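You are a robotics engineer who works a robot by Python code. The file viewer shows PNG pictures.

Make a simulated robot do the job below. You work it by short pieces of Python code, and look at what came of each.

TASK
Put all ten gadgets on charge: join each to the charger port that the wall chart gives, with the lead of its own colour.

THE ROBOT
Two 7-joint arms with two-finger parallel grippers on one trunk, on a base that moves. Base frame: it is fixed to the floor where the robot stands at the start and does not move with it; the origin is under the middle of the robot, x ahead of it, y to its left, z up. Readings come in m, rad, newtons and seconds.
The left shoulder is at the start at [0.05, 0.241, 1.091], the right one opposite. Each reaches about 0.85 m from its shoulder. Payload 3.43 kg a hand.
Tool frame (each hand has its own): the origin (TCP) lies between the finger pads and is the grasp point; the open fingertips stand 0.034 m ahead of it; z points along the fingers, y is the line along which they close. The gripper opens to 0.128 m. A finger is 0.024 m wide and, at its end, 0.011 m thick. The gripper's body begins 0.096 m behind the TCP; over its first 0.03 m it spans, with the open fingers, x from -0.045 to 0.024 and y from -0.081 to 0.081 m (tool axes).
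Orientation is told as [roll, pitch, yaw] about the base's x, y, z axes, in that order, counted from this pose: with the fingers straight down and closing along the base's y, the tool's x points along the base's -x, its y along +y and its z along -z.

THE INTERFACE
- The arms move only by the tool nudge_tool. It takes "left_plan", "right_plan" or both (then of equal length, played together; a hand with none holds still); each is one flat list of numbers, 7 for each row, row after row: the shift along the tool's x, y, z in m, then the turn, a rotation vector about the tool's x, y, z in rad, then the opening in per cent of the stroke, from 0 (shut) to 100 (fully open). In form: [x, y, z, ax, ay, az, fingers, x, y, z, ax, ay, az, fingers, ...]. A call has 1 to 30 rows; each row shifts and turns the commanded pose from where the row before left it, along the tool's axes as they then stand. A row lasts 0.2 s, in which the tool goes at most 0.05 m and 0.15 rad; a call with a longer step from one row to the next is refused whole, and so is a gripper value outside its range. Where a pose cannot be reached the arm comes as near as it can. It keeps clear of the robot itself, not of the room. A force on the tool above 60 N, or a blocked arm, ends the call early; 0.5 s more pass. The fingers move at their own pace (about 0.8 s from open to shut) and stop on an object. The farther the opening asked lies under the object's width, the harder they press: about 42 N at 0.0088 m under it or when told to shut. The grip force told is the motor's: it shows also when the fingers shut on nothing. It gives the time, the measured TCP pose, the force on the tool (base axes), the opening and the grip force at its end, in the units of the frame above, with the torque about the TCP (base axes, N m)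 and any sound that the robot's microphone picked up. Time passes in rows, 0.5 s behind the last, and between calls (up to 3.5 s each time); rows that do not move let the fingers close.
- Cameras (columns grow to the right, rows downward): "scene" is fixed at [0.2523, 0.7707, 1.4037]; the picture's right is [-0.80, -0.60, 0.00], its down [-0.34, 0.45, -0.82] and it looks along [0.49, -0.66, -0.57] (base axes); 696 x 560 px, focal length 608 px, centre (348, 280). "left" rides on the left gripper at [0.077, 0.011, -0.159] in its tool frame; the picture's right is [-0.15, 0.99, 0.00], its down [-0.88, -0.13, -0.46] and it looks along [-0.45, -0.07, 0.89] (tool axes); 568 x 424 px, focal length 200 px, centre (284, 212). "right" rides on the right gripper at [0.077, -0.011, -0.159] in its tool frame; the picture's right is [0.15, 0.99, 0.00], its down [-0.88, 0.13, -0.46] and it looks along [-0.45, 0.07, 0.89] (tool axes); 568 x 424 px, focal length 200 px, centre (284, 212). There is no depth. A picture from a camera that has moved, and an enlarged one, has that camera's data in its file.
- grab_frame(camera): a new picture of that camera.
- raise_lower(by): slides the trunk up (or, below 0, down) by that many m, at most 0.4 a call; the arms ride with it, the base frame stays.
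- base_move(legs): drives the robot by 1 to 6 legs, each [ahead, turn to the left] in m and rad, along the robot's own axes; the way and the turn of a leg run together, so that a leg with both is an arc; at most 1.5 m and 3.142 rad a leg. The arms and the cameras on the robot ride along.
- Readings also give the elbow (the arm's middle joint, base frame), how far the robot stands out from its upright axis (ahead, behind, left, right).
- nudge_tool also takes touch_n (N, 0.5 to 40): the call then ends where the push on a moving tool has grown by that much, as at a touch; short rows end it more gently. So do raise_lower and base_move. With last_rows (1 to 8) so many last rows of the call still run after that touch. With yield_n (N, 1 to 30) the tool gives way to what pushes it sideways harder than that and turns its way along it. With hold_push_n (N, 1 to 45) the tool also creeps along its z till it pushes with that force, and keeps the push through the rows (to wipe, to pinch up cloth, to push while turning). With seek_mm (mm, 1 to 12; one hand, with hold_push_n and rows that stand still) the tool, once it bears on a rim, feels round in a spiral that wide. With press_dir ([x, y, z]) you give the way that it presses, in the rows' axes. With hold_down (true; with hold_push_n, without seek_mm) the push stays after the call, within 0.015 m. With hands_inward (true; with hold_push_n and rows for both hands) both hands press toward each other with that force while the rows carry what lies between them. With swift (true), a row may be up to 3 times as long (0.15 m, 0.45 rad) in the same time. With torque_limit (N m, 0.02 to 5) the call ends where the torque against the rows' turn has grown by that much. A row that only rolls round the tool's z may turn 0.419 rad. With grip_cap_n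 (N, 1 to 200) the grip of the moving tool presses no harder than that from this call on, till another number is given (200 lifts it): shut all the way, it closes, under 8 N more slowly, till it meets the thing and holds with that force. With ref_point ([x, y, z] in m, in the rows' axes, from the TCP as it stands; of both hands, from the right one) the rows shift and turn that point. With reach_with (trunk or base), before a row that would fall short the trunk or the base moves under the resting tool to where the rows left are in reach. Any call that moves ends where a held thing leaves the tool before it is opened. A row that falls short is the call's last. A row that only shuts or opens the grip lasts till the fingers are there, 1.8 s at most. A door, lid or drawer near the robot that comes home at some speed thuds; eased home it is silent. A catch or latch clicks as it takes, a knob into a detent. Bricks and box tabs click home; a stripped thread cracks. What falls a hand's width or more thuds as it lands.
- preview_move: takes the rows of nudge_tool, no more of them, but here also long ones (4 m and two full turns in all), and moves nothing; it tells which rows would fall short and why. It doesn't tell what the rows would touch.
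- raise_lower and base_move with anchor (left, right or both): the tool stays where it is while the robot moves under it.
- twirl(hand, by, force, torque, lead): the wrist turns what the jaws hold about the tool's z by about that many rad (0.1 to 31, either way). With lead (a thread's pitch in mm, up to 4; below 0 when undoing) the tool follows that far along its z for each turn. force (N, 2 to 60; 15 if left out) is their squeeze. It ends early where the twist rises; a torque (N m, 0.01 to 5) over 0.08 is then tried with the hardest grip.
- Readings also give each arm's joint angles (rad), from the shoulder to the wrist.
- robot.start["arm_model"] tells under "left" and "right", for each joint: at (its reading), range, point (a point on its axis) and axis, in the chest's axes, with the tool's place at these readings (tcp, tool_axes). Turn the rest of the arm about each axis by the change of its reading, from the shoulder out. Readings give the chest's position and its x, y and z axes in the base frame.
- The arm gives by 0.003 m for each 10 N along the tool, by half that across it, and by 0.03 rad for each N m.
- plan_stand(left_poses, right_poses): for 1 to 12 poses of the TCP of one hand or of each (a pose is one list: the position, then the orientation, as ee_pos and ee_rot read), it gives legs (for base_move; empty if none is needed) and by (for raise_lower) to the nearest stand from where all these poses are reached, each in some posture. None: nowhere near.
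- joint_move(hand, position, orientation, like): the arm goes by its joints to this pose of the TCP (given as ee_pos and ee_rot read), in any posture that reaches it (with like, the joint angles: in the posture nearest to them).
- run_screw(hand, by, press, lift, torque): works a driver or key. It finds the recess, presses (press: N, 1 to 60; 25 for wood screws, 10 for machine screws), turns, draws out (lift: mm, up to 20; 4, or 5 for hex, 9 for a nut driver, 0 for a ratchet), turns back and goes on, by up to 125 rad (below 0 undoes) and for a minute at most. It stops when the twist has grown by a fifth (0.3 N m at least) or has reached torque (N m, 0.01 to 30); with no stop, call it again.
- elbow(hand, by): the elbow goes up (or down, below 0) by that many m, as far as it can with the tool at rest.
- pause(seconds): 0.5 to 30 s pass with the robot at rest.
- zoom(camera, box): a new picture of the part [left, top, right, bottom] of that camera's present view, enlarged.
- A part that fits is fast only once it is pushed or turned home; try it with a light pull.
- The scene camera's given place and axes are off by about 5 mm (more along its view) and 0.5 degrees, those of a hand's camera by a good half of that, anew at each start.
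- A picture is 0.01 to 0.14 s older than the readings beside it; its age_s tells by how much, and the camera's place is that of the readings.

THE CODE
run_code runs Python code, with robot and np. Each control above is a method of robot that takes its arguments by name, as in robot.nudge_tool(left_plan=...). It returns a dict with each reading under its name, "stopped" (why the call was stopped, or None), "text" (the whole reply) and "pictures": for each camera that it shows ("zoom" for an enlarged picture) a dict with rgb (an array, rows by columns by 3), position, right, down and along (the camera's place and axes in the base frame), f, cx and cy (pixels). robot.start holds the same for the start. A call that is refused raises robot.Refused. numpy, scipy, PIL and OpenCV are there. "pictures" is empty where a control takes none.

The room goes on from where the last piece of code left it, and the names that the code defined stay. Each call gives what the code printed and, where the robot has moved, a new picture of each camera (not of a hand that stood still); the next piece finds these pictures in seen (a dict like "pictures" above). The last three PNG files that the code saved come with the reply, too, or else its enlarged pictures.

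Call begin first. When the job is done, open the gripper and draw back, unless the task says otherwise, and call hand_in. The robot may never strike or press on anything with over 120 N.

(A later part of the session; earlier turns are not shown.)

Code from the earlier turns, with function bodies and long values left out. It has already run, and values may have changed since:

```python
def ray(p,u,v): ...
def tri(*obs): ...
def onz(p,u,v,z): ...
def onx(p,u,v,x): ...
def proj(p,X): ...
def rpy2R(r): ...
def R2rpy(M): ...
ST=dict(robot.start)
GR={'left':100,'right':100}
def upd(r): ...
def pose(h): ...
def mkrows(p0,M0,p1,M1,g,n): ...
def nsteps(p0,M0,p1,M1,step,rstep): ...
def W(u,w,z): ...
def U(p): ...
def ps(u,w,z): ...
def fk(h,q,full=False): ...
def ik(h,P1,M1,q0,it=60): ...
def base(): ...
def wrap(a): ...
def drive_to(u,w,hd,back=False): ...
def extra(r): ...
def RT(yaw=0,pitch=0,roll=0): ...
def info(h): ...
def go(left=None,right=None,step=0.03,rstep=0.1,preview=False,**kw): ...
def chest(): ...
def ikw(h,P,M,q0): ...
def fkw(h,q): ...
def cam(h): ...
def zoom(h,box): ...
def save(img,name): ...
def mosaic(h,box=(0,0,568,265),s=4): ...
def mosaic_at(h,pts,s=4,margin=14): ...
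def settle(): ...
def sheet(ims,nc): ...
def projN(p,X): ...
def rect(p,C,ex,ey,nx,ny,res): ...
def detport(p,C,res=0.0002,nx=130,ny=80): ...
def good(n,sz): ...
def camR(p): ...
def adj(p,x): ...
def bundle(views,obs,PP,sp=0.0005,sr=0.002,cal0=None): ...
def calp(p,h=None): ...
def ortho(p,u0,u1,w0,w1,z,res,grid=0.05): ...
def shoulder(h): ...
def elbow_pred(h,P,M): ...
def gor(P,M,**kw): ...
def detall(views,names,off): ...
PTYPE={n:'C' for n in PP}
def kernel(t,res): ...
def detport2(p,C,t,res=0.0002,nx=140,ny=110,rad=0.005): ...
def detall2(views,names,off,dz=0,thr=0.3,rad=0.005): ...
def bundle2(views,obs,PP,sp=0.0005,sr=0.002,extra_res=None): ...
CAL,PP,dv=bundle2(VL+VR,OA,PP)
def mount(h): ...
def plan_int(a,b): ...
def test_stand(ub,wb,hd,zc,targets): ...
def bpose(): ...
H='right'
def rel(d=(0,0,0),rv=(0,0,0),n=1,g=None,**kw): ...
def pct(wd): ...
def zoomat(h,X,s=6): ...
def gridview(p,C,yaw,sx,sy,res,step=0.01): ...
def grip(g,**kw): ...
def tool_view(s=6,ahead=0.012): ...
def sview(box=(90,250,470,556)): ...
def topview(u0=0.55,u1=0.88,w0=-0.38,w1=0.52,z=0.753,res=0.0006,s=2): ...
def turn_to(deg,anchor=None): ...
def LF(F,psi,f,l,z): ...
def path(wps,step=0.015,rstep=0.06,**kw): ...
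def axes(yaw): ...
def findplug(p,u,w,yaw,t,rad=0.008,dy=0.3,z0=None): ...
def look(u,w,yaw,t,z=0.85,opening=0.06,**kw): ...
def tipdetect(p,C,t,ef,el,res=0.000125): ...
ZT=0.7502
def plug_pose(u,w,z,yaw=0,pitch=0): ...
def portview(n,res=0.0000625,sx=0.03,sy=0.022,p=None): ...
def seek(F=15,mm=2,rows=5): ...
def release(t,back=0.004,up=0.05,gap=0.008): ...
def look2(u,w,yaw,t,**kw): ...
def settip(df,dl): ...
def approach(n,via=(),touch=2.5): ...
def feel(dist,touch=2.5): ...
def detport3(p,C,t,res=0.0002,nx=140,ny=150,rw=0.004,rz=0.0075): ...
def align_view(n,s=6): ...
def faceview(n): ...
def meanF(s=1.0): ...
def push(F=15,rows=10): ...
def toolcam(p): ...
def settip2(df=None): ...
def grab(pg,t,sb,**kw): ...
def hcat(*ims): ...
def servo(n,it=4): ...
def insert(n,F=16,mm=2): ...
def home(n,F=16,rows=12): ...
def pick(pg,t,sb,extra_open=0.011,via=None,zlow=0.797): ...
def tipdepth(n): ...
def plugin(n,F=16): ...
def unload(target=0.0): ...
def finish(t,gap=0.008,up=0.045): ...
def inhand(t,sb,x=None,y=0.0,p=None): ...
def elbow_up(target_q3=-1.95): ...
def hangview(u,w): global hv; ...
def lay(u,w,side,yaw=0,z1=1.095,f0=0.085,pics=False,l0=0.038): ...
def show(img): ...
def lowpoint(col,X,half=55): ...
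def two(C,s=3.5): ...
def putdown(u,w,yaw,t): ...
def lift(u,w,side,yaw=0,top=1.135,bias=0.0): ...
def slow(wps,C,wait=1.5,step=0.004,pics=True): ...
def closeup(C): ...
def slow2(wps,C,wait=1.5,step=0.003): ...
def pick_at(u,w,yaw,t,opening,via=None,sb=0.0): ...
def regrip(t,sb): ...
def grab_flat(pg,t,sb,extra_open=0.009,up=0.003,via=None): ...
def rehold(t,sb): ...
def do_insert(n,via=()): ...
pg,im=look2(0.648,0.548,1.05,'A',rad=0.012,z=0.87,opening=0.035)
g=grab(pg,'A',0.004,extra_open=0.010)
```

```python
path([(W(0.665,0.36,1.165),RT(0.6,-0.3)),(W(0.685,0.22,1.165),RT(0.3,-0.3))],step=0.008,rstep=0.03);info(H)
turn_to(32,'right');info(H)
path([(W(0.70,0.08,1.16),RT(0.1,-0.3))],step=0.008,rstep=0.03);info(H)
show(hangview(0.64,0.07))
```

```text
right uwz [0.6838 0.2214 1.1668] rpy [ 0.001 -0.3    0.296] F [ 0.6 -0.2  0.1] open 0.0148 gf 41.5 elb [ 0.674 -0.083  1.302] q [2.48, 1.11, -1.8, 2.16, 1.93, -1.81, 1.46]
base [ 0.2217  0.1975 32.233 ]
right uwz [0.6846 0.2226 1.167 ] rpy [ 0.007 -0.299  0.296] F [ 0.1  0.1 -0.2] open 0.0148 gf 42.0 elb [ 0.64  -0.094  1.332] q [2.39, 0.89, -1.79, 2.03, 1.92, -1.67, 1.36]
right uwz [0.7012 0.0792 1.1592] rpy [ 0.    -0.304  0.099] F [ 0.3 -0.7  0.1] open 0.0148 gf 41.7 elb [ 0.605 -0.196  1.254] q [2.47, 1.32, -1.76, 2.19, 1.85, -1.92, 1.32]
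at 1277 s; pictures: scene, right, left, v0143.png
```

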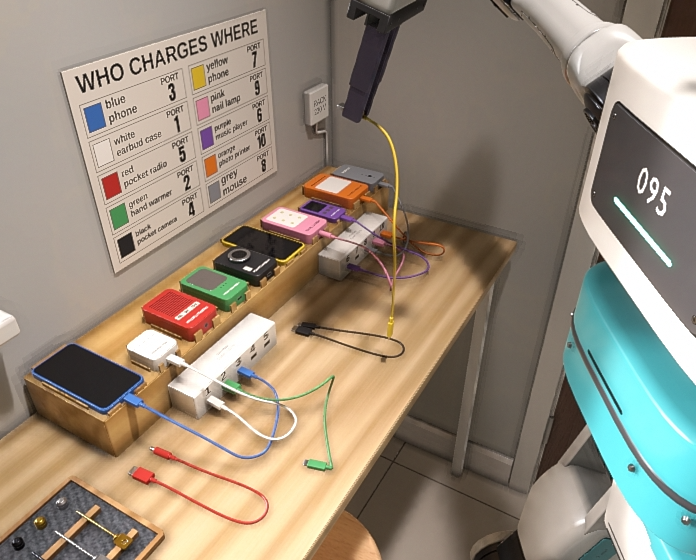

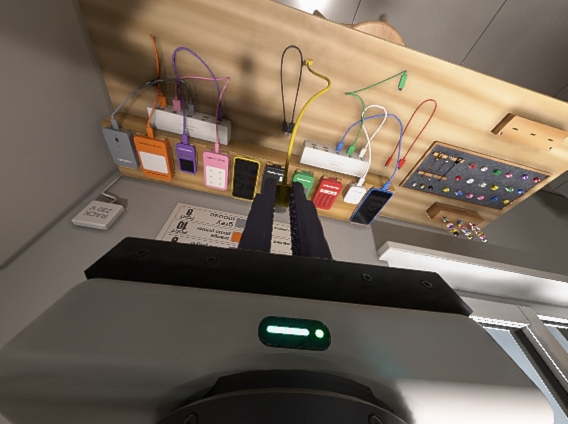

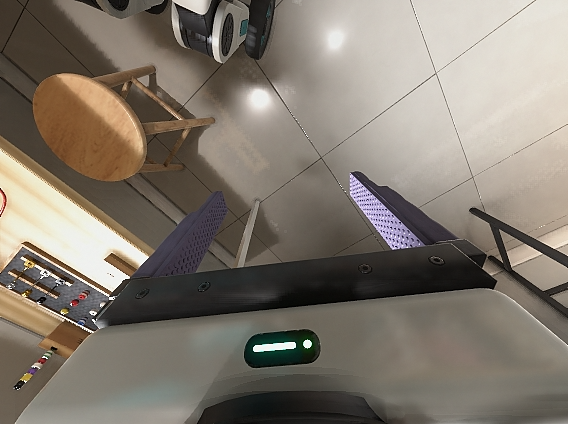

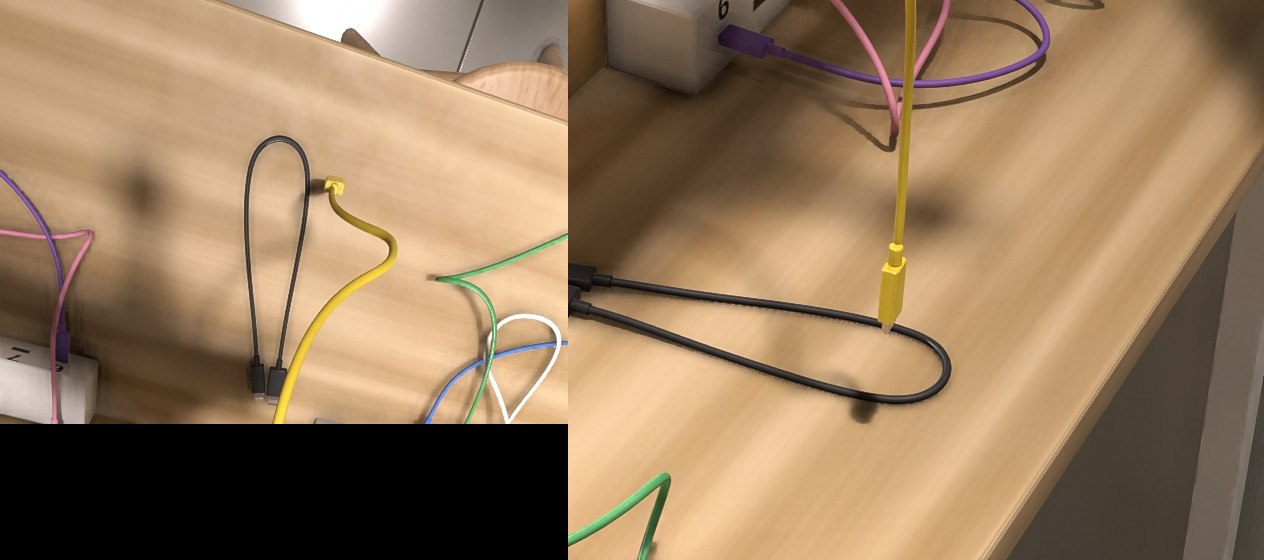

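```python
path([(W(0.73,-0.005,1.135),RT(0,-0.3))],step=0.006,rstep=0.03);upd(robot.pause(seconds=5));info(H)
C=W(0.66,-0.03,0.76)
a=two(C)
b=slow([(0.728,-0.005,1.09,-0.3),(0.715,-0.005,1.05,-0.3)],C,step=0.003);info(H)
show(hcat(a,b))
```

```text
>> right hand out of reach, approached as far as the arm can: row 15 (row 15: joint 1, 6 at its end (1 is at the shoulder); short by 0.007 m and 0.0 rad)
HALT None
right uwz [0.7255 0.0059 1.1378] rpy [ 0.002 -0.299  0.009] F [ 0.7  0.2 -0.5] open 0.0148 gf 41.8 elb [ 0.573 -0.234  1.201] q [2.44, 1.56, -1.74, 2.17, 1.71, -2.02, 1.15]
right uwz [ 0.7154 -0.0062  1.0513] rpy [ 0.001 -0.301 -0.   ] F [ 0.4 -0.9 -0.2] open 0.0148 gf 42.3 elb [ 0.533 -0.253  1.153] q [2.33, 1.78, -1.87, 2.37, 1.5, -1.86, 1.12]
at 1300 s; pictures: scene, right, v0144.png
```

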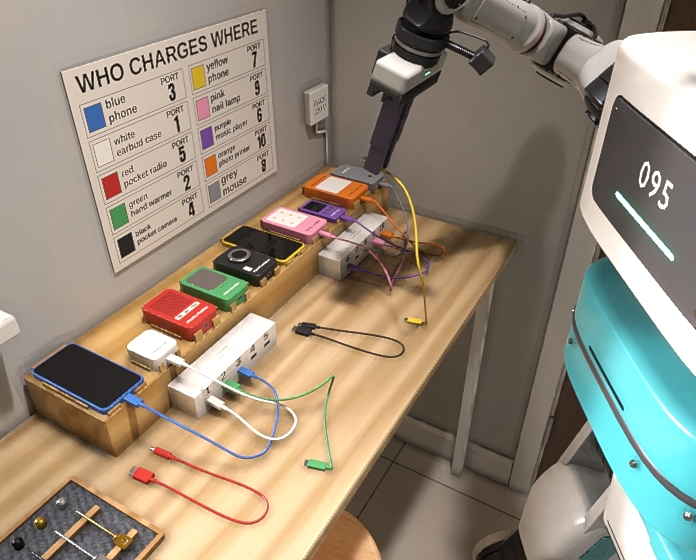

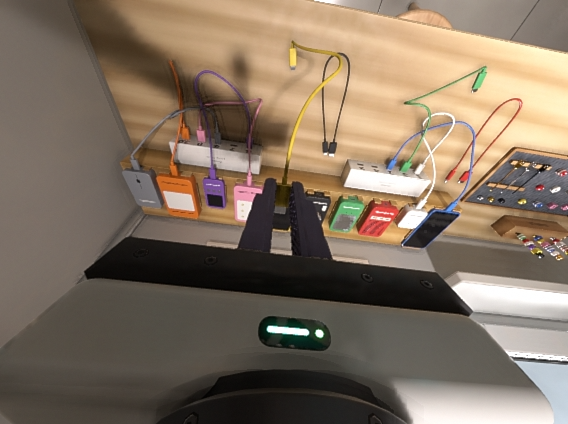

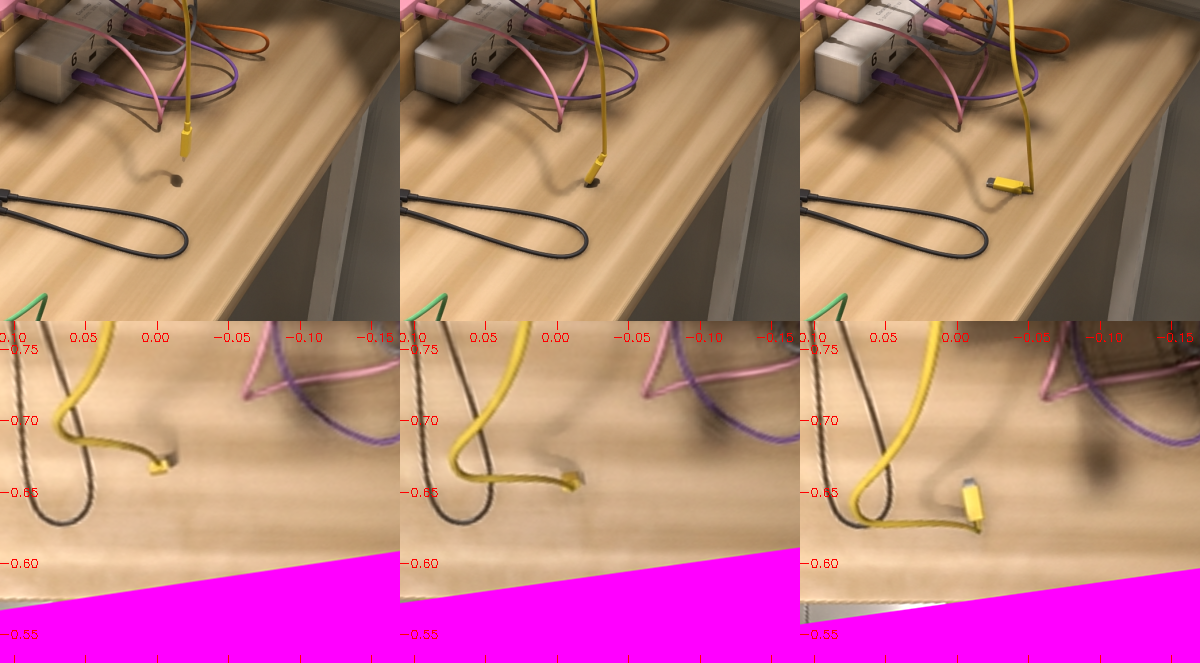

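```python
print(ST.get('chest_position'), [k for k in ST if 'chest' in k or 'trunk' in k])
b=slow([(0.705,-0.06,1.0,-0.25),(0.72,-0.105,0.94,-0.1),(0.76,-0.112,0.885,0)],C,step=0.004,wait=1);info(H)
show(b)
```

```text
None ['trunk travel left (down, up)', 'chest position', 'chest axes']
right uwz [ 0.7599 -0.112   0.8845] rpy [-0.002 -0.003 -0.002] F [-0.2 -0.2 -1.6] open 0.0148 gf 41.7 elb [ 0.504 -0.267  1.15 ] q [1.95, 1.85, -2.07, 1.87, 1.43, -1.48, 0.62]
at 1316 s; pictures: scene, right, v0145.png
```

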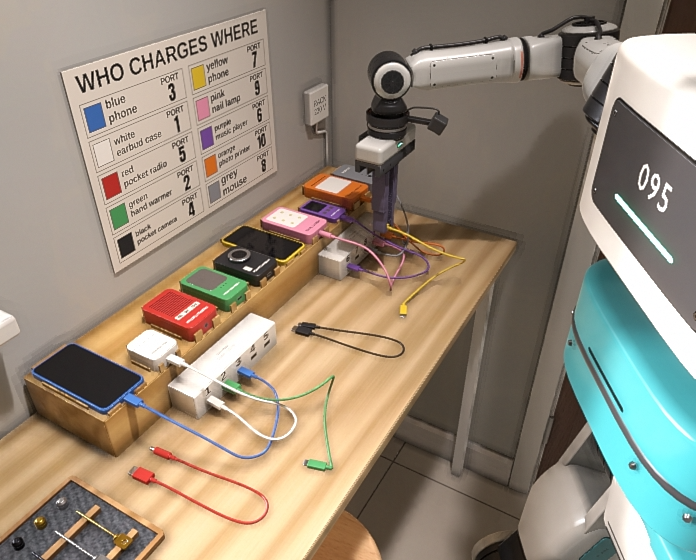

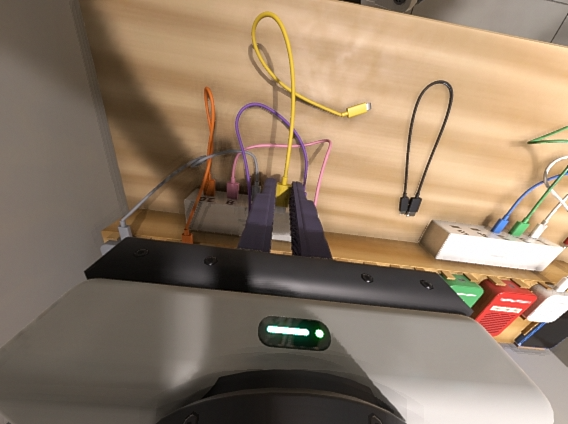

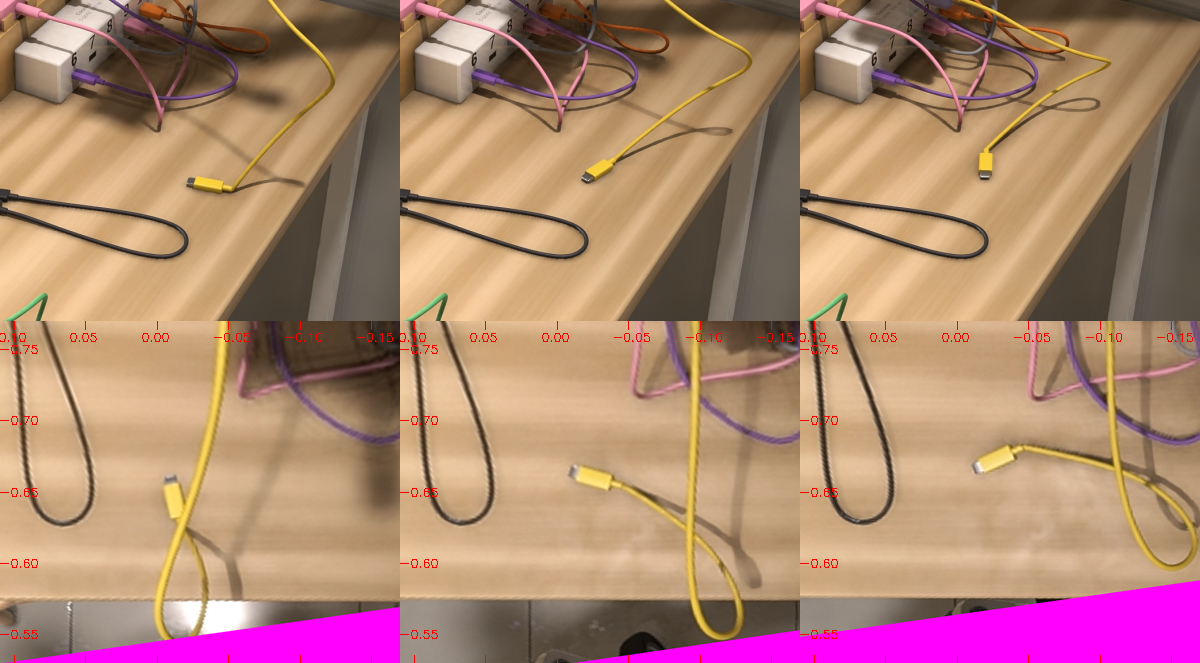

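```python
print(ST['chest position'],ST['trunk travel left (down, up)'],ST['chest axes'])
pu=U(PP['p7']);print(pu,PTYPE['p7'])
path([plug_pose(0.797,pu[1]+0.003,0.83),plug_pose(0.797,pu[1],0.773)],step=0.004,rstep=0.02);settle();info(H)
a=zoomat('scene',W(0.72,-0.08,0.78),3.5)['rgb']
e,im=approach('p7')
im2,ok,dw,dz=servo('p7',it=6);print(ok,dw,dz)
show(hcat(im,im2,a))
```

```text
[0.1981, 0.222, 1.1866] [-0.359, 0.042] [[0.7786, 0.6275, 0.0], [-0.6275, 0.7786, 0.0], [0.0, 0.0, 1.0]]
[ 0.8126 -0.1135  0.7694] A
right uwz [ 0.7741 -0.1143  0.8036] rpy [ 0.006  0.001 -0.003] F [ 0.8  0.9 -0.5] open 0.0148 gf 41.9 elb [ 0.543 -0.25   1.177] q [1.75, 1.68, -2.22, 1.7, 1.49, -1.11, 0.61]
right uwz [ 0.7827 -0.1124  0.8007] rpy [-0.004 -0.002 -0.002] F [-0.1  1.2  0.1] open 0.0148 gf 41.7 elb [ 0.549 -0.249  1.169] q [1.73, 1.66, -2.19, 1.69, 1.49, -1.12, 0.61]
p7 score 0.37 port-map [-0.1  0.  -0.1] port-tip [ 6.6 -0.  -0.2] by ee [ 7.1 -1.  -1.1] ypr [-0.004 -0.003 -0.005]
p7 score 0.37 port-map [-0.1  0.  -0.1] port-tip [ 6.6 -0.  -0.2] by ee [ 7.1 -1.  -1.1] ypr [-0.004 -0.003 -0.005]
p7 score 0.37 port-map [ 0.3 -0.1  0.2] port-tip [6.1 0.9 0.1] by ee [6.6 0.4 0.6] ypr [-0.004 -0.003 -0.005]
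p7 score 0.38 port-map [-0.6  0.8 -0.3] port-tip [ 6.2 -0.4 -2. ] by ee [ 6.9 -1.1 -1.6] ypr [-0.004 -0.005 -0.005]
True -0.00040755454909791267 -0.00045770473465047535
at 1326 s; pictures: scene, right, v0146.png
```

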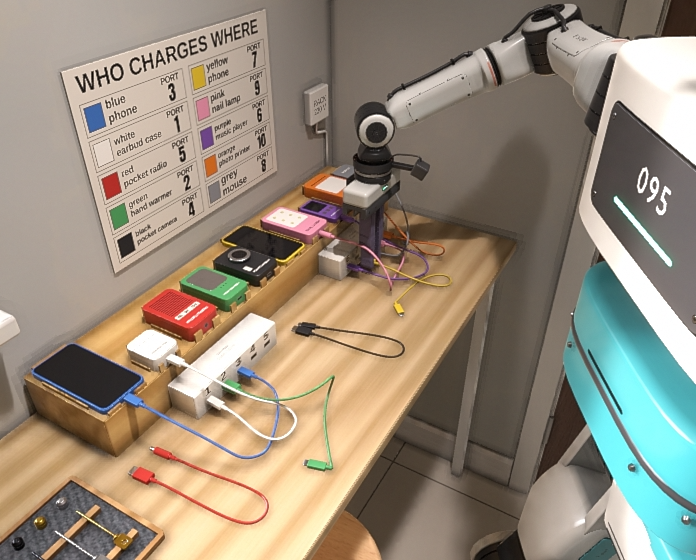

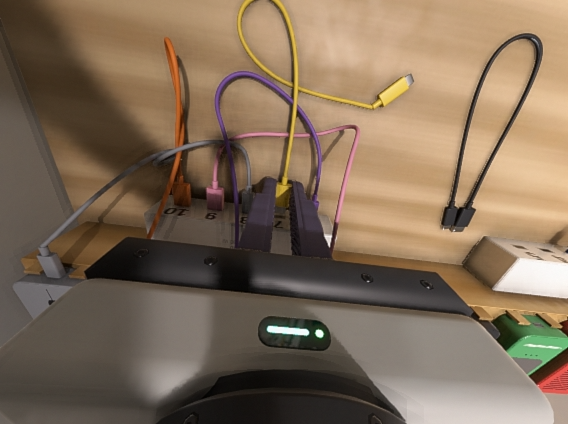

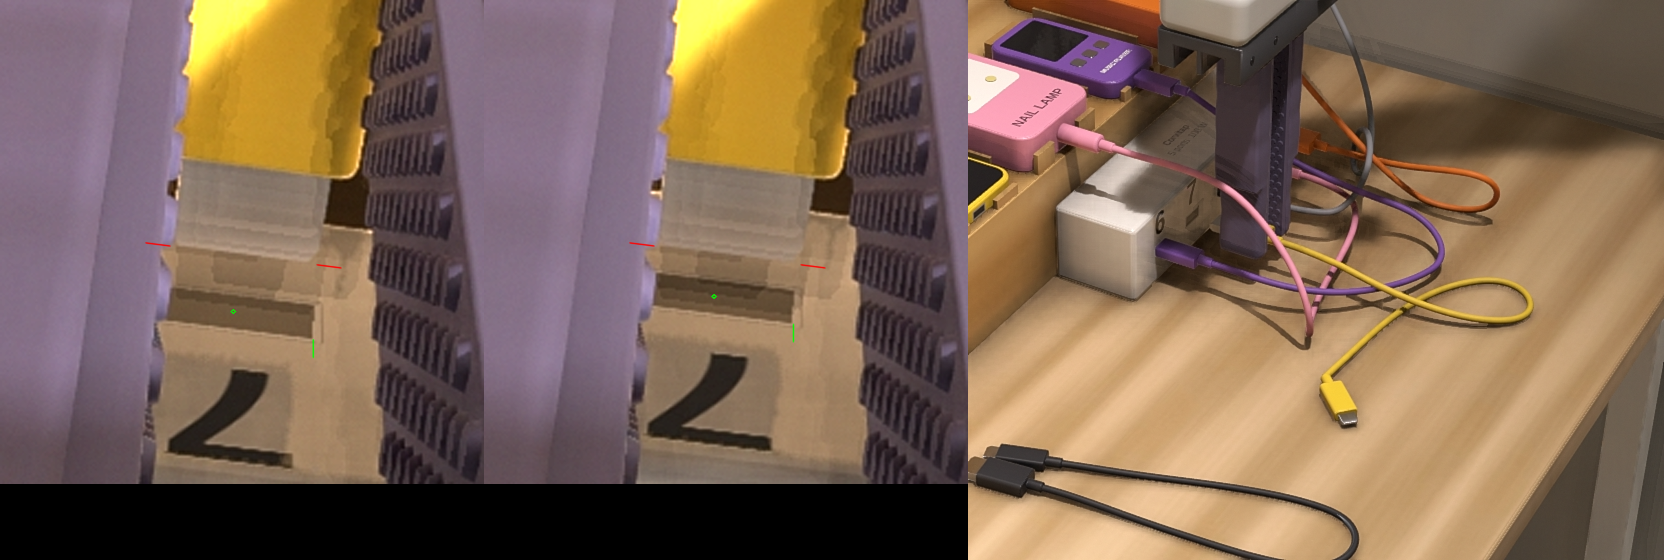

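```python
rel((0,0,-0.0007),n=2);settle();align_view('p7')
snap,a=plugin('p7');print(snap)
show(hcat(a,faceview('p7')))
```

```text
p7 score 0.36 port-map [-0.   0.1  0. ] port-tip [ 6.7 -0.4 -1.5] by ee [ 5.  -1.7 -0.3] ypr [-0.005 -0.005 -0.005]
advance [ 6.7 -0.1  1.1] tip-port [1.5 1.7 1.1] clock 1329.2 snap False
right uwz [ 0.7916 -0.1117  0.801 ] rpy [-0.001  0.008 -0.002] F [-7.5  1.5  4.5] open 0.0148 gf 42.7 elb [ 0.559 -0.24   1.17 ] q [1.73, 1.63, -2.19, 1.64, 1.53, -1.12, 0.58]
  >> heard: snap
advance [ 7.8 -0.8  0.7] tip-port [8.8 0.8 1.5] clock 1331.8 snap True
right uwz [ 0.7993 -0.1125  0.8017] rpy [-0.005  0.022 -0.003] F [-16.1  -1.1   6. ] open 0.0148 gf 41.8 elb [ 0.567 -0.236  1.173] q [1.72, 1.59, -2.19, 1.59, 1.57, -1.12, 0.56]
True
at 1332 s; pictures: scene, right, v0147.png
```

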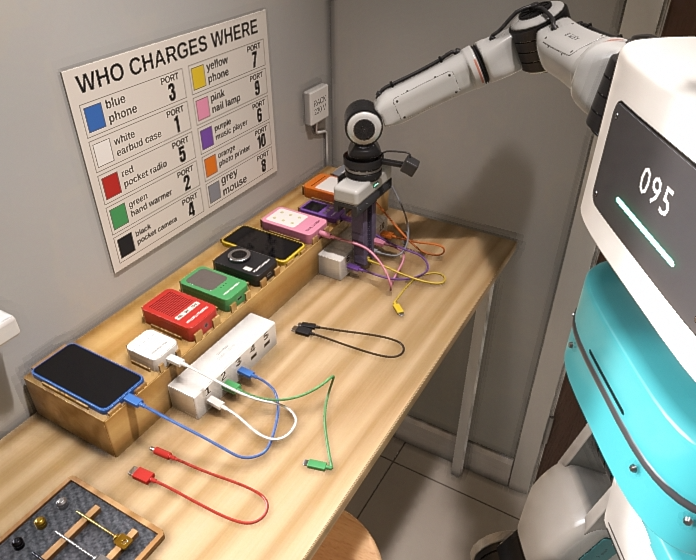

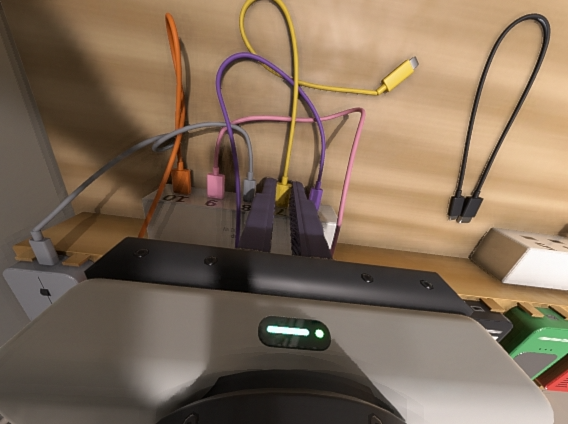

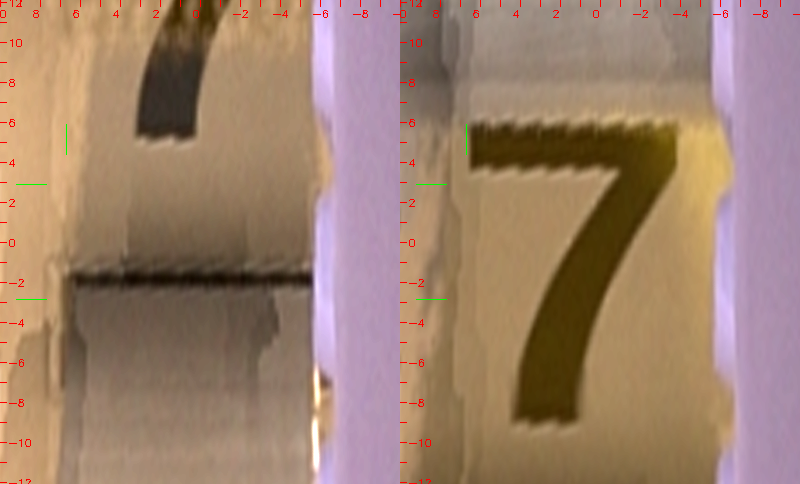

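```python
finish('A',gap=0.005,up=0.10)
path([(W(0.72,-0.06,0.93),RT(0.8))],step=0.02,rstep=0.1);upd(robot.pause(seconds=1));info(H)
show(hcat(ortho(calp(mosaic(H,(142,0,426,212),4),H),0.60,0.80,-0.18,0.10,ZT+0.004,0.00035),zoomat('scene',W(0.72,-0.07,0.77),4.5)['rgb']))
print([j['range'] for j in robot.start['arm_model']['right']['joints']] if 'joints' in robot.start['arm_model']['right'] else robot.start['arm_model']['right'])
```

```text
pull test [3.  0.8 1. ] moved mm [-0.2 -0.2 -0.1]
rest [0.9 0.1 0.3]
right uwz [ 0.7216 -0.0603  0.9281] rpy [-0.008 -0.004  0.794] F [0.  0.3 0. ] open 0.0205 gf 0.1 elb [ 0.504 -0.268  1.166] q [1.76, 1.84, -1.78, 2.11, 1.51, -1.56, 0.05]
{'at': [2.11255, -0.32568, 1.92894, 0.4468, -1.94988, -1.95808, -0.10263], 'range': [[-1.15192, 2.96706], [-0.40143, 2.56563], [-2.56563, 2.56563], [0.03491, 2.51327], [-2.86234, 2.86234], [-2.00713, 2.00713], [-3.00197, 3.00197]], 'point': [[0.05, -0.1768, 0.0], [0.05, -0.2412, 0.0], [0.1255, -0.2114, 0.0454], [0.3104, -0.1597, 0.1485], [0.3979, -0.15, 0.1916], [0.5858, -0.1694, 0.2687], [0.5858, -0.1694, 0.2137]], 'axis': [[0.0, -1.0, 0.0], [0.5157, 0.0, -0.8568], [0.8117, 0.32, 0.4886], [0.3869, 0.3321, -0.8603], [0.9211, -0.0948, 0.3776], [-0.1025, -0.9947, 0.0001], [0.0, -0.0001, -1.0]], 'slides': [False, False, False, False, False, False, False], 'tcp': [0.5858, -0.1694, 0.0327], 'tool_axes': [[-1.0, -0.0001, 0.0], [-0.0001, 1.0, -0.0001], [0.0, -0.0001, -1.0]]}
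at 1347 s; pictures: scene, right, v0148.png
```

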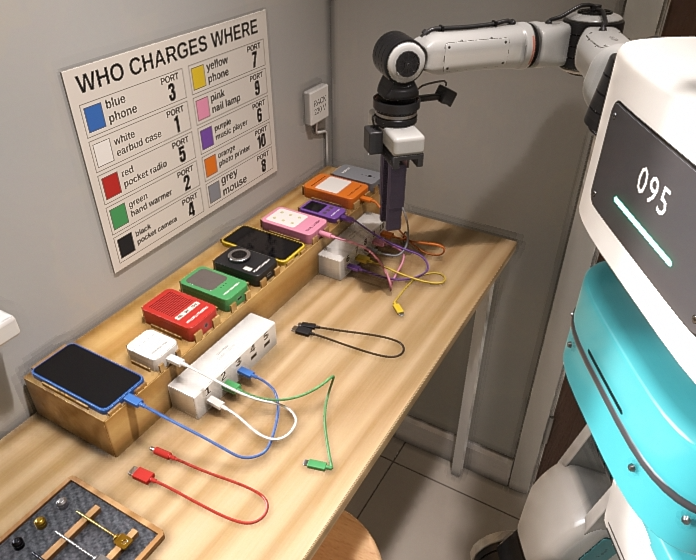

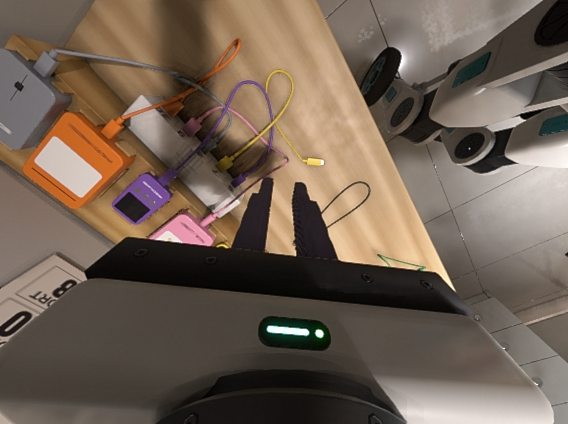

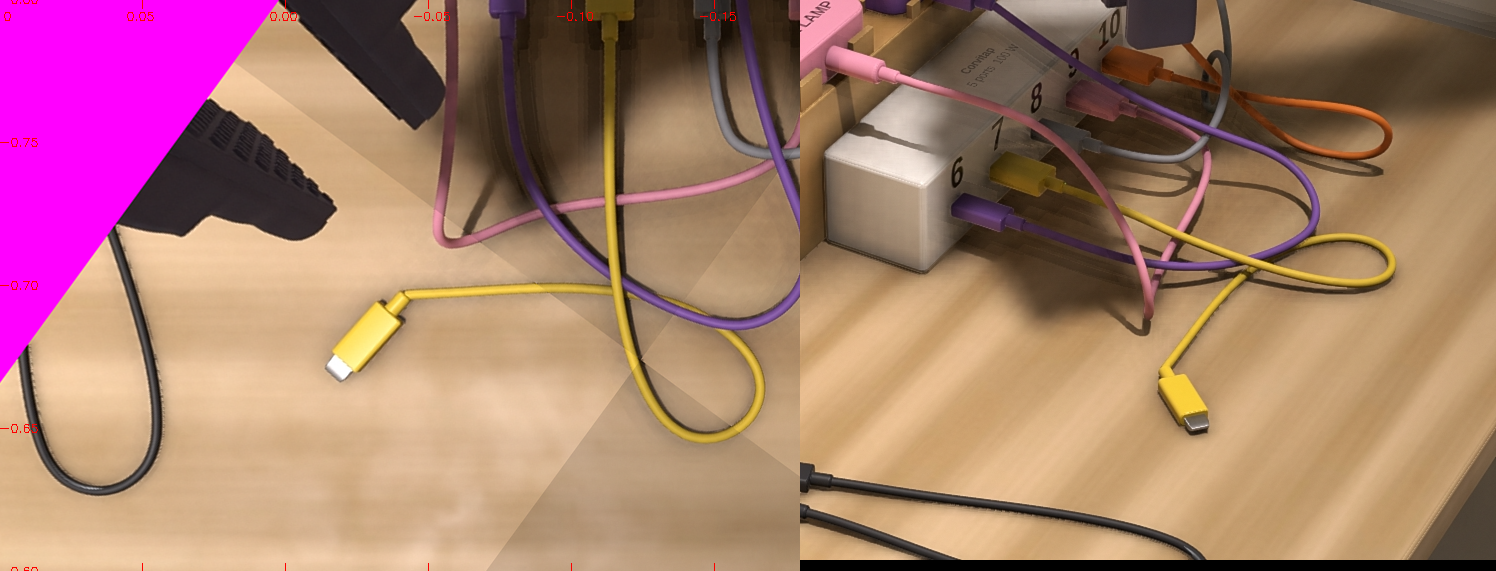

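```python
path([(W(0.695,-0.035,0.91),RT(1.7))],step=0.02,rstep=0.1)
pg,im=look2(0.6835,-0.0285,2.42,'C',rad=0.008,z=0.87,opening=0.03);info(H);show(im)
```

```text
plug [ 0.6843 -0.0272  2.405 ]
right uwz [ 0.6866 -0.0312  0.8706] rpy [ 0.003 -0.002  2.418] F [-0.4  0.6 -0.2] open 0.0297 gf 0.1 elb [ 0.513 -0.266  1.17 ] q [1.64, 1.8, -1.91, 2.22, 1.39, -1.37, -1.41]
at 1352 s; pictures: scene, right, v0149.png
```

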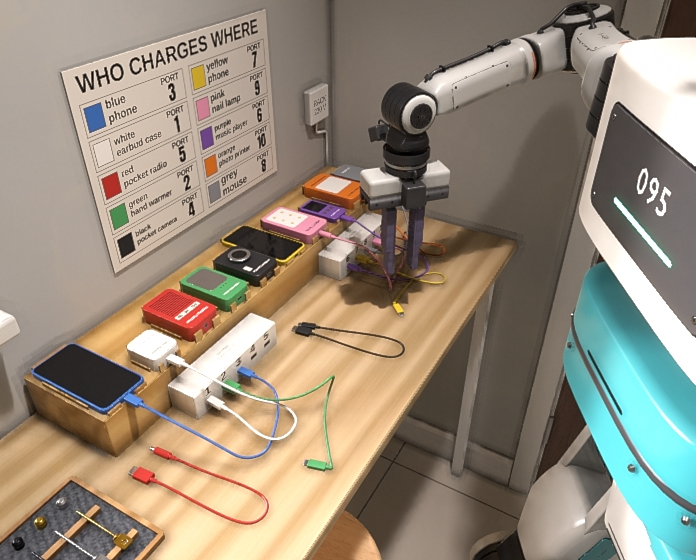

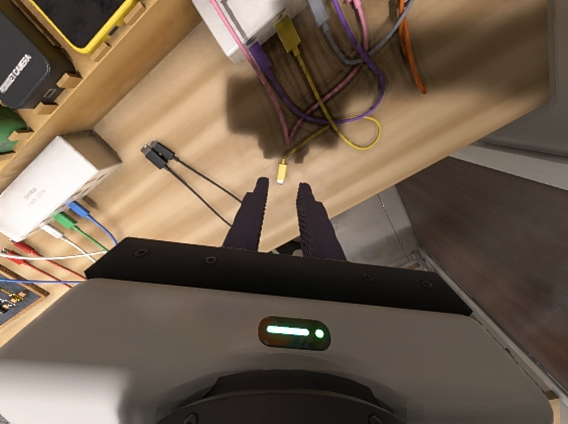

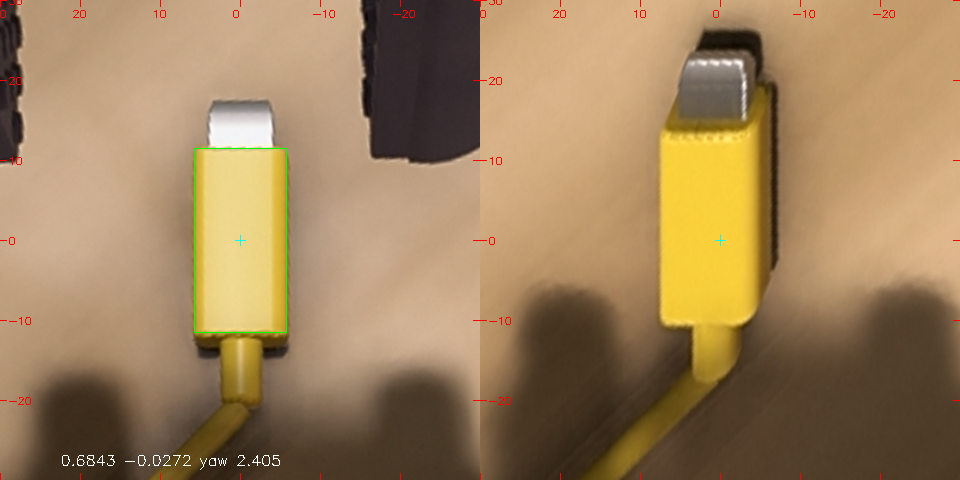

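```python
g=grab(pg,'C',0.0075,extra_open=0.009)
if g is not None:
    show(g)
    C=W(0.72,-0.05,0.80);ims=[]
    for (u,w,z,yw) in [(0.655,-0.02,0.80,2.2),(0.67,-0.01,0.87,1.2),(0.75,0.005,0.875,0.3),(0.81,0.009,0.868,0)]:
        path([(W(u,w,z),RT(yw))],step=0.006,rstep=0.06);upd(robot.pause(seconds=0.5));info(H)
        ims.append(zoomat('scene',C,3)['rgb'])
    show(hcat(*ims[1:]))
```

```text
touch z 0.7856 True
right uwz [ 0.6894 -0.0322  0.7863] rpy [-0.002  0.001  2.4  ] F [-0.3  0.3  0.1] open 0.0109 gf 42.1 elb [ 0.548 -0.251  1.174] q [1.48, 1.67, -2.07, 2.09, 1.25, -1.06, -1.33]
tip_t [-0.0249  0.      0.031 ]
right uwz [ 0.6551 -0.0208  0.7992] rpy [0.002 0.003 2.203] F [ 0.9  0.5 -0.2] open 0.0109 gf 42.2 elb [ 0.534 -0.257  1.175] q [1.46, 1.71, -2.05, 2.24, 1.19, -1.11, -1.03]
right uwz [ 0.6697 -0.009   0.8701] rpy [0.    0.    1.202] F [-0.7 -0.2  0.3] open 0.0109 gf 42.2 elb [ 0.522 -0.26   1.172] q [1.55, 1.77, -1.83, 2.3, 1.38, -1.36, -0.09]
right uwz [0.7509 0.0048 0.8744] rpy [-0.003  0.006  0.297] F [-0.5 -1.1  0.1] open 0.0109 gf 41.9 elb [ 0.577 -0.232  1.17 ] q [1.54, 1.57, -1.76, 2.0, 1.48, -1.37, 0.71]
right uwz [0.8088 0.0082 0.8685] rpy [0.005 0.001 0.005] F [ 0.5 -0.5 -1.3] open 0.0109 gf 41.6 elb [ 0.606 -0.203  1.169] q [1.51, 1.44, -1.74, 1.75, 1.52, -1.35, 0.88]
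at 1374 s; pictures: scene, right, v0150.png, v0151.png
```

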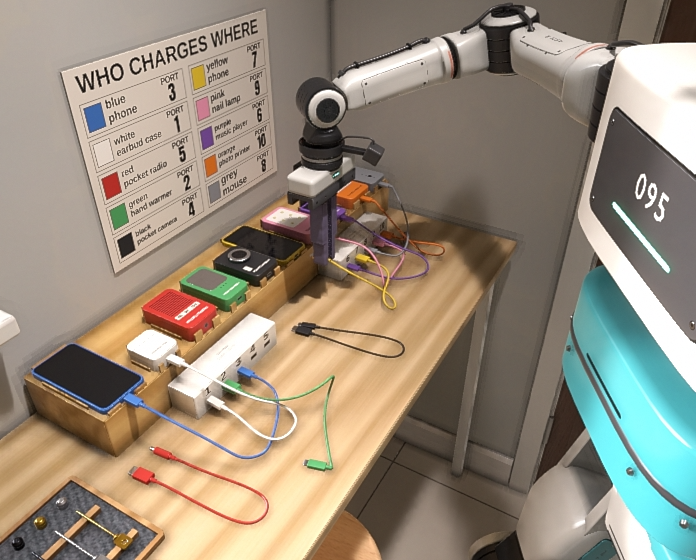

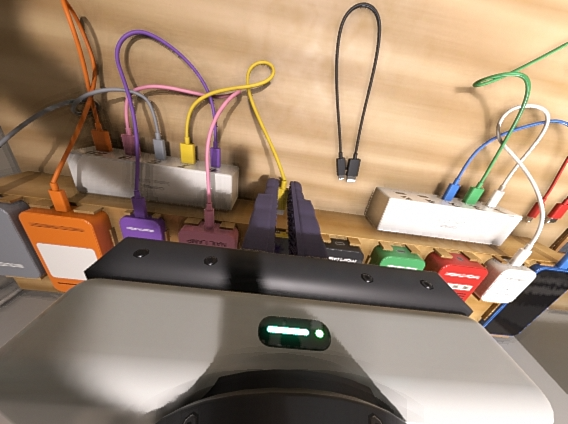

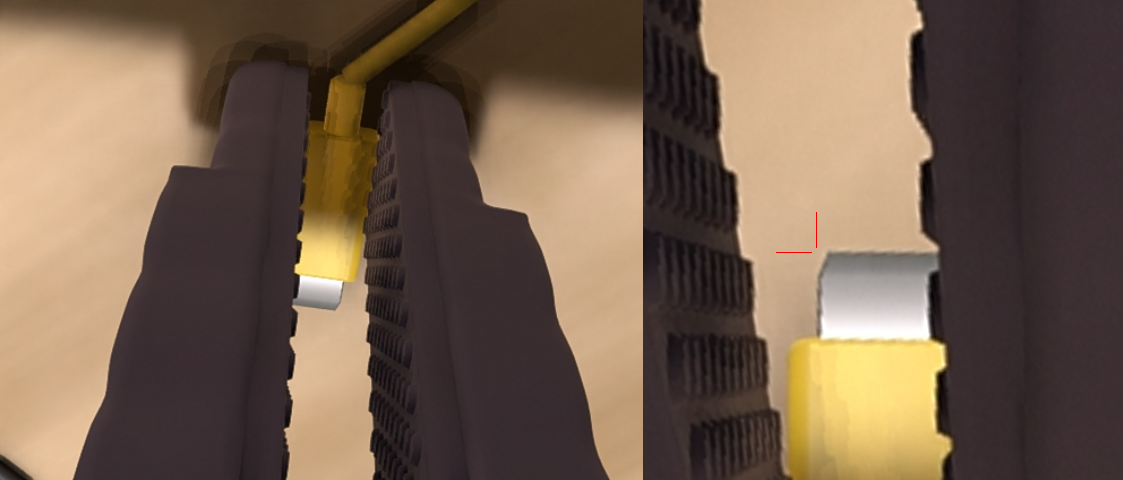

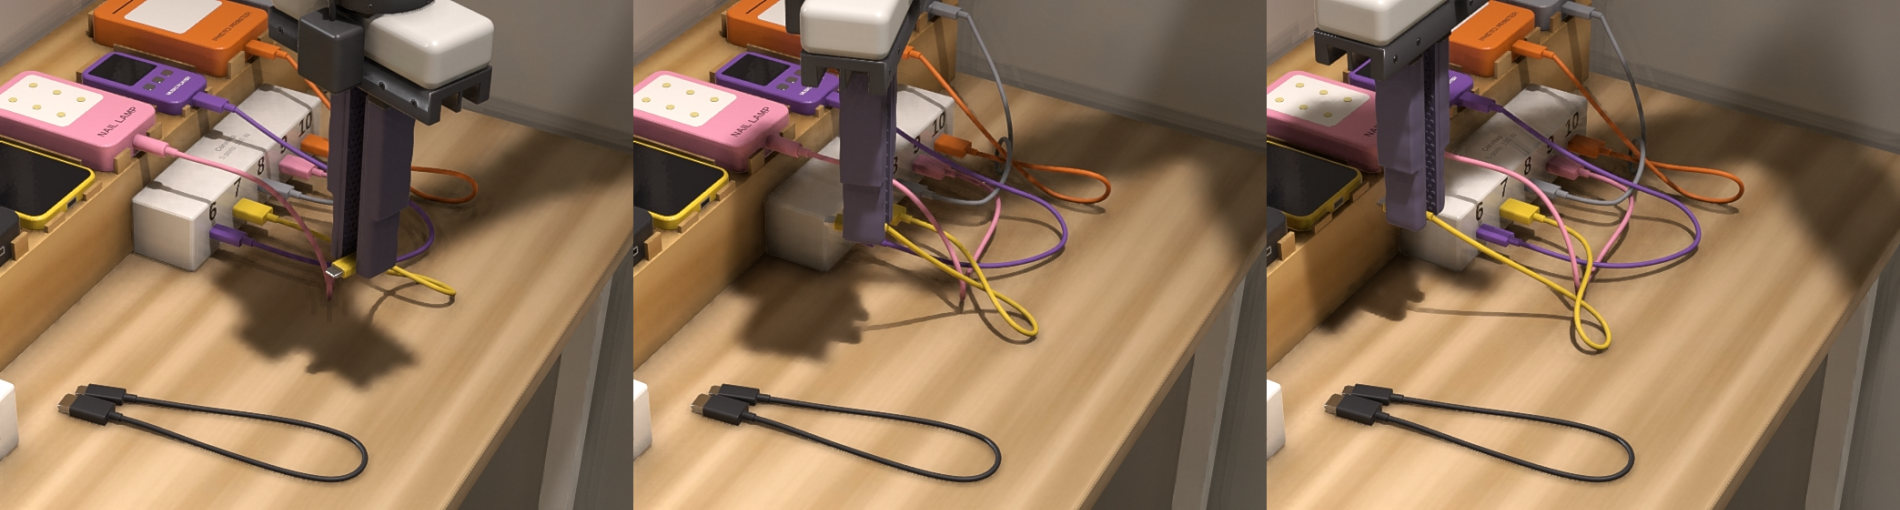

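```python
snap=do_insert('yellow')
```

```text
right uwz [0.834  0.0102 0.8568] rpy [-0.003 -0.004 -0.003] F [-0.2 -0.7 -1. ] open 0.0109 gf 41.6 elb [ 0.622 -0.191  1.172] q [1.5, 1.37, -1.77, 1.62, 1.54, -1.31, 0.83]
yellow score 0.45 port-map [-1.1  0.5 -0.6] port-tip [ 7.1  0.6 -2.9] by ee [ 7.7 -1.3 -2.5] ypr [-0.005 -0.006 -0.   ]
yellow score 0.46 port-map [-1.1  0.5 -0.6] port-tip [ 7.1  0.6 -2.9] by ee [ 7.7 -1.3 -2.5] ypr [-0.005 -0.006 -0.   ]
yellow score 0.50 port-map [-0.6 -0.4 -0.3] port-tip [ 5.3  0.  -0.4] by ee [ 4.4 -0.2 -0.2] ypr [-0.004 -0.005 -0.   ]
servo True 2.6332692769467122e-05 5.1970482408693266e-05
advance [5.2 0.4 1. ] tip-port [0.3 0.7 0.8] clock 1379.1 snap False
right uwz [0.8426 0.0095 0.8555] rpy [-0.002  0.012 -0.002] F [-6.6 -0.8  3. ] open 0.0109 gf 42.3 elb [ 0.631 -0.179  1.168] q [1.49, 1.33, -1.76, 1.56, 1.56, -1.32, 0.8]
  >> heard: snap
advance [4.9 1.2 1. ] tip-port [4.7 1.9 1.4] clock 1381.7 snap True
right uwz [0.8475 0.0107 0.8565] rpy [-0.003  0.028 -0.   ] F [-17.6   0.3   5.3] open 0.0109 gf 41.9 elb [ 0.634 -0.175  1.171] q [1.49, 1.31, -1.76, 1.51, 1.58, -1.33, 0.76]
snap True
at 1382 s; pictures: scene, right, v0152.png
```

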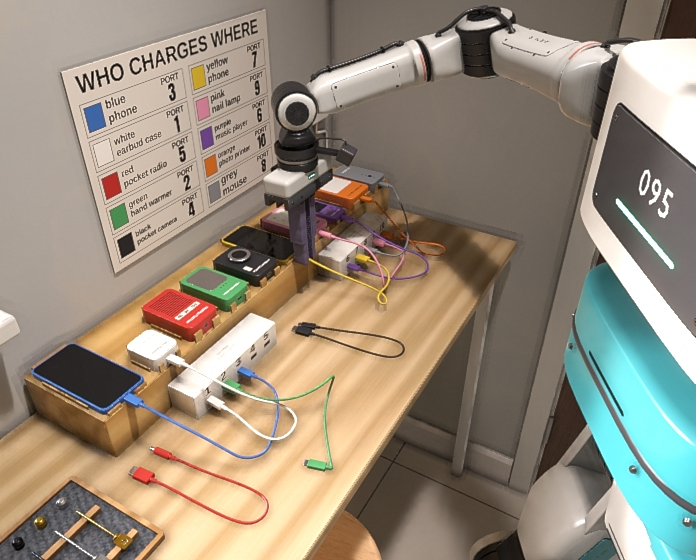

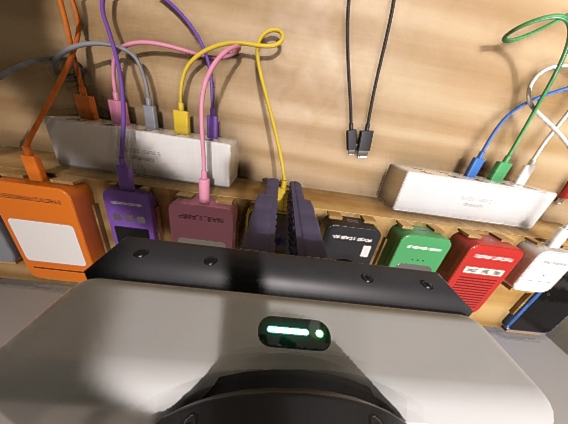

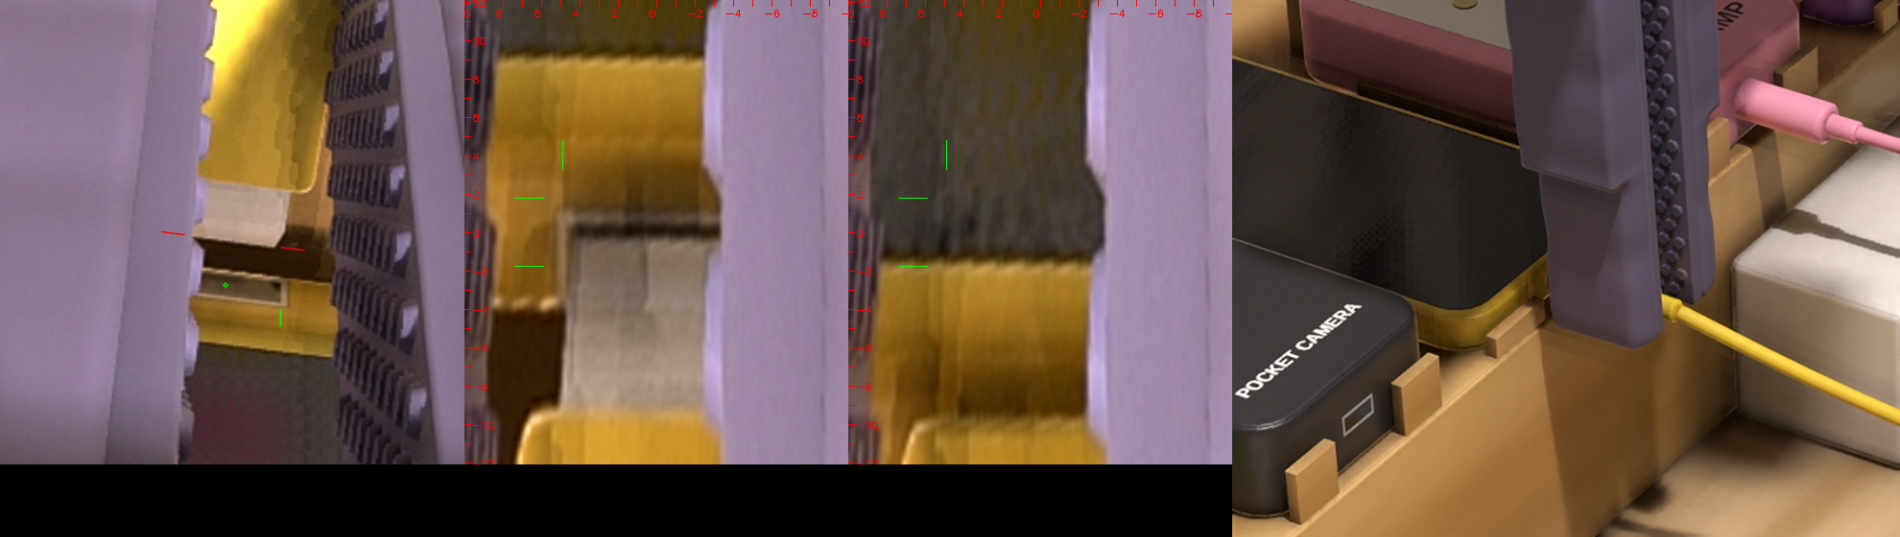

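```python
finish('C',gap=0.007,up=0.06)
GR[H]=pct(0.07)
path([(W(0.775,0.09,0.90),RT(0.1))],step=0.02);settle();info(H)
show(hcat(ortho(calp(mosaic(H,(142,53,426,265),4),H),0.68,0.84,0.0,0.18,ZT+0.003,0.00025,grid=0.02),zoomat('scene',W(0.80,0.05,0.78),4.5)['rgb']))
```

```text
pull test [ 1.8  0.7 -0.3] moved mm [-0.7  0.1  0.1]
rest [ 0.6  0.3 -0.1]
right uwz [0.7758 0.0897 0.9006] rpy [-0.003  0.006  0.097] F [0.1 0.2 0.1] open 0.0695 gf 0.1 elb [ 0.635 -0.171  1.18 ] q [1.53, 1.29, -1.68, 1.87, 1.52, -1.44, 1.05]
at 1395 s; pictures: scene, right, v0153.png
```

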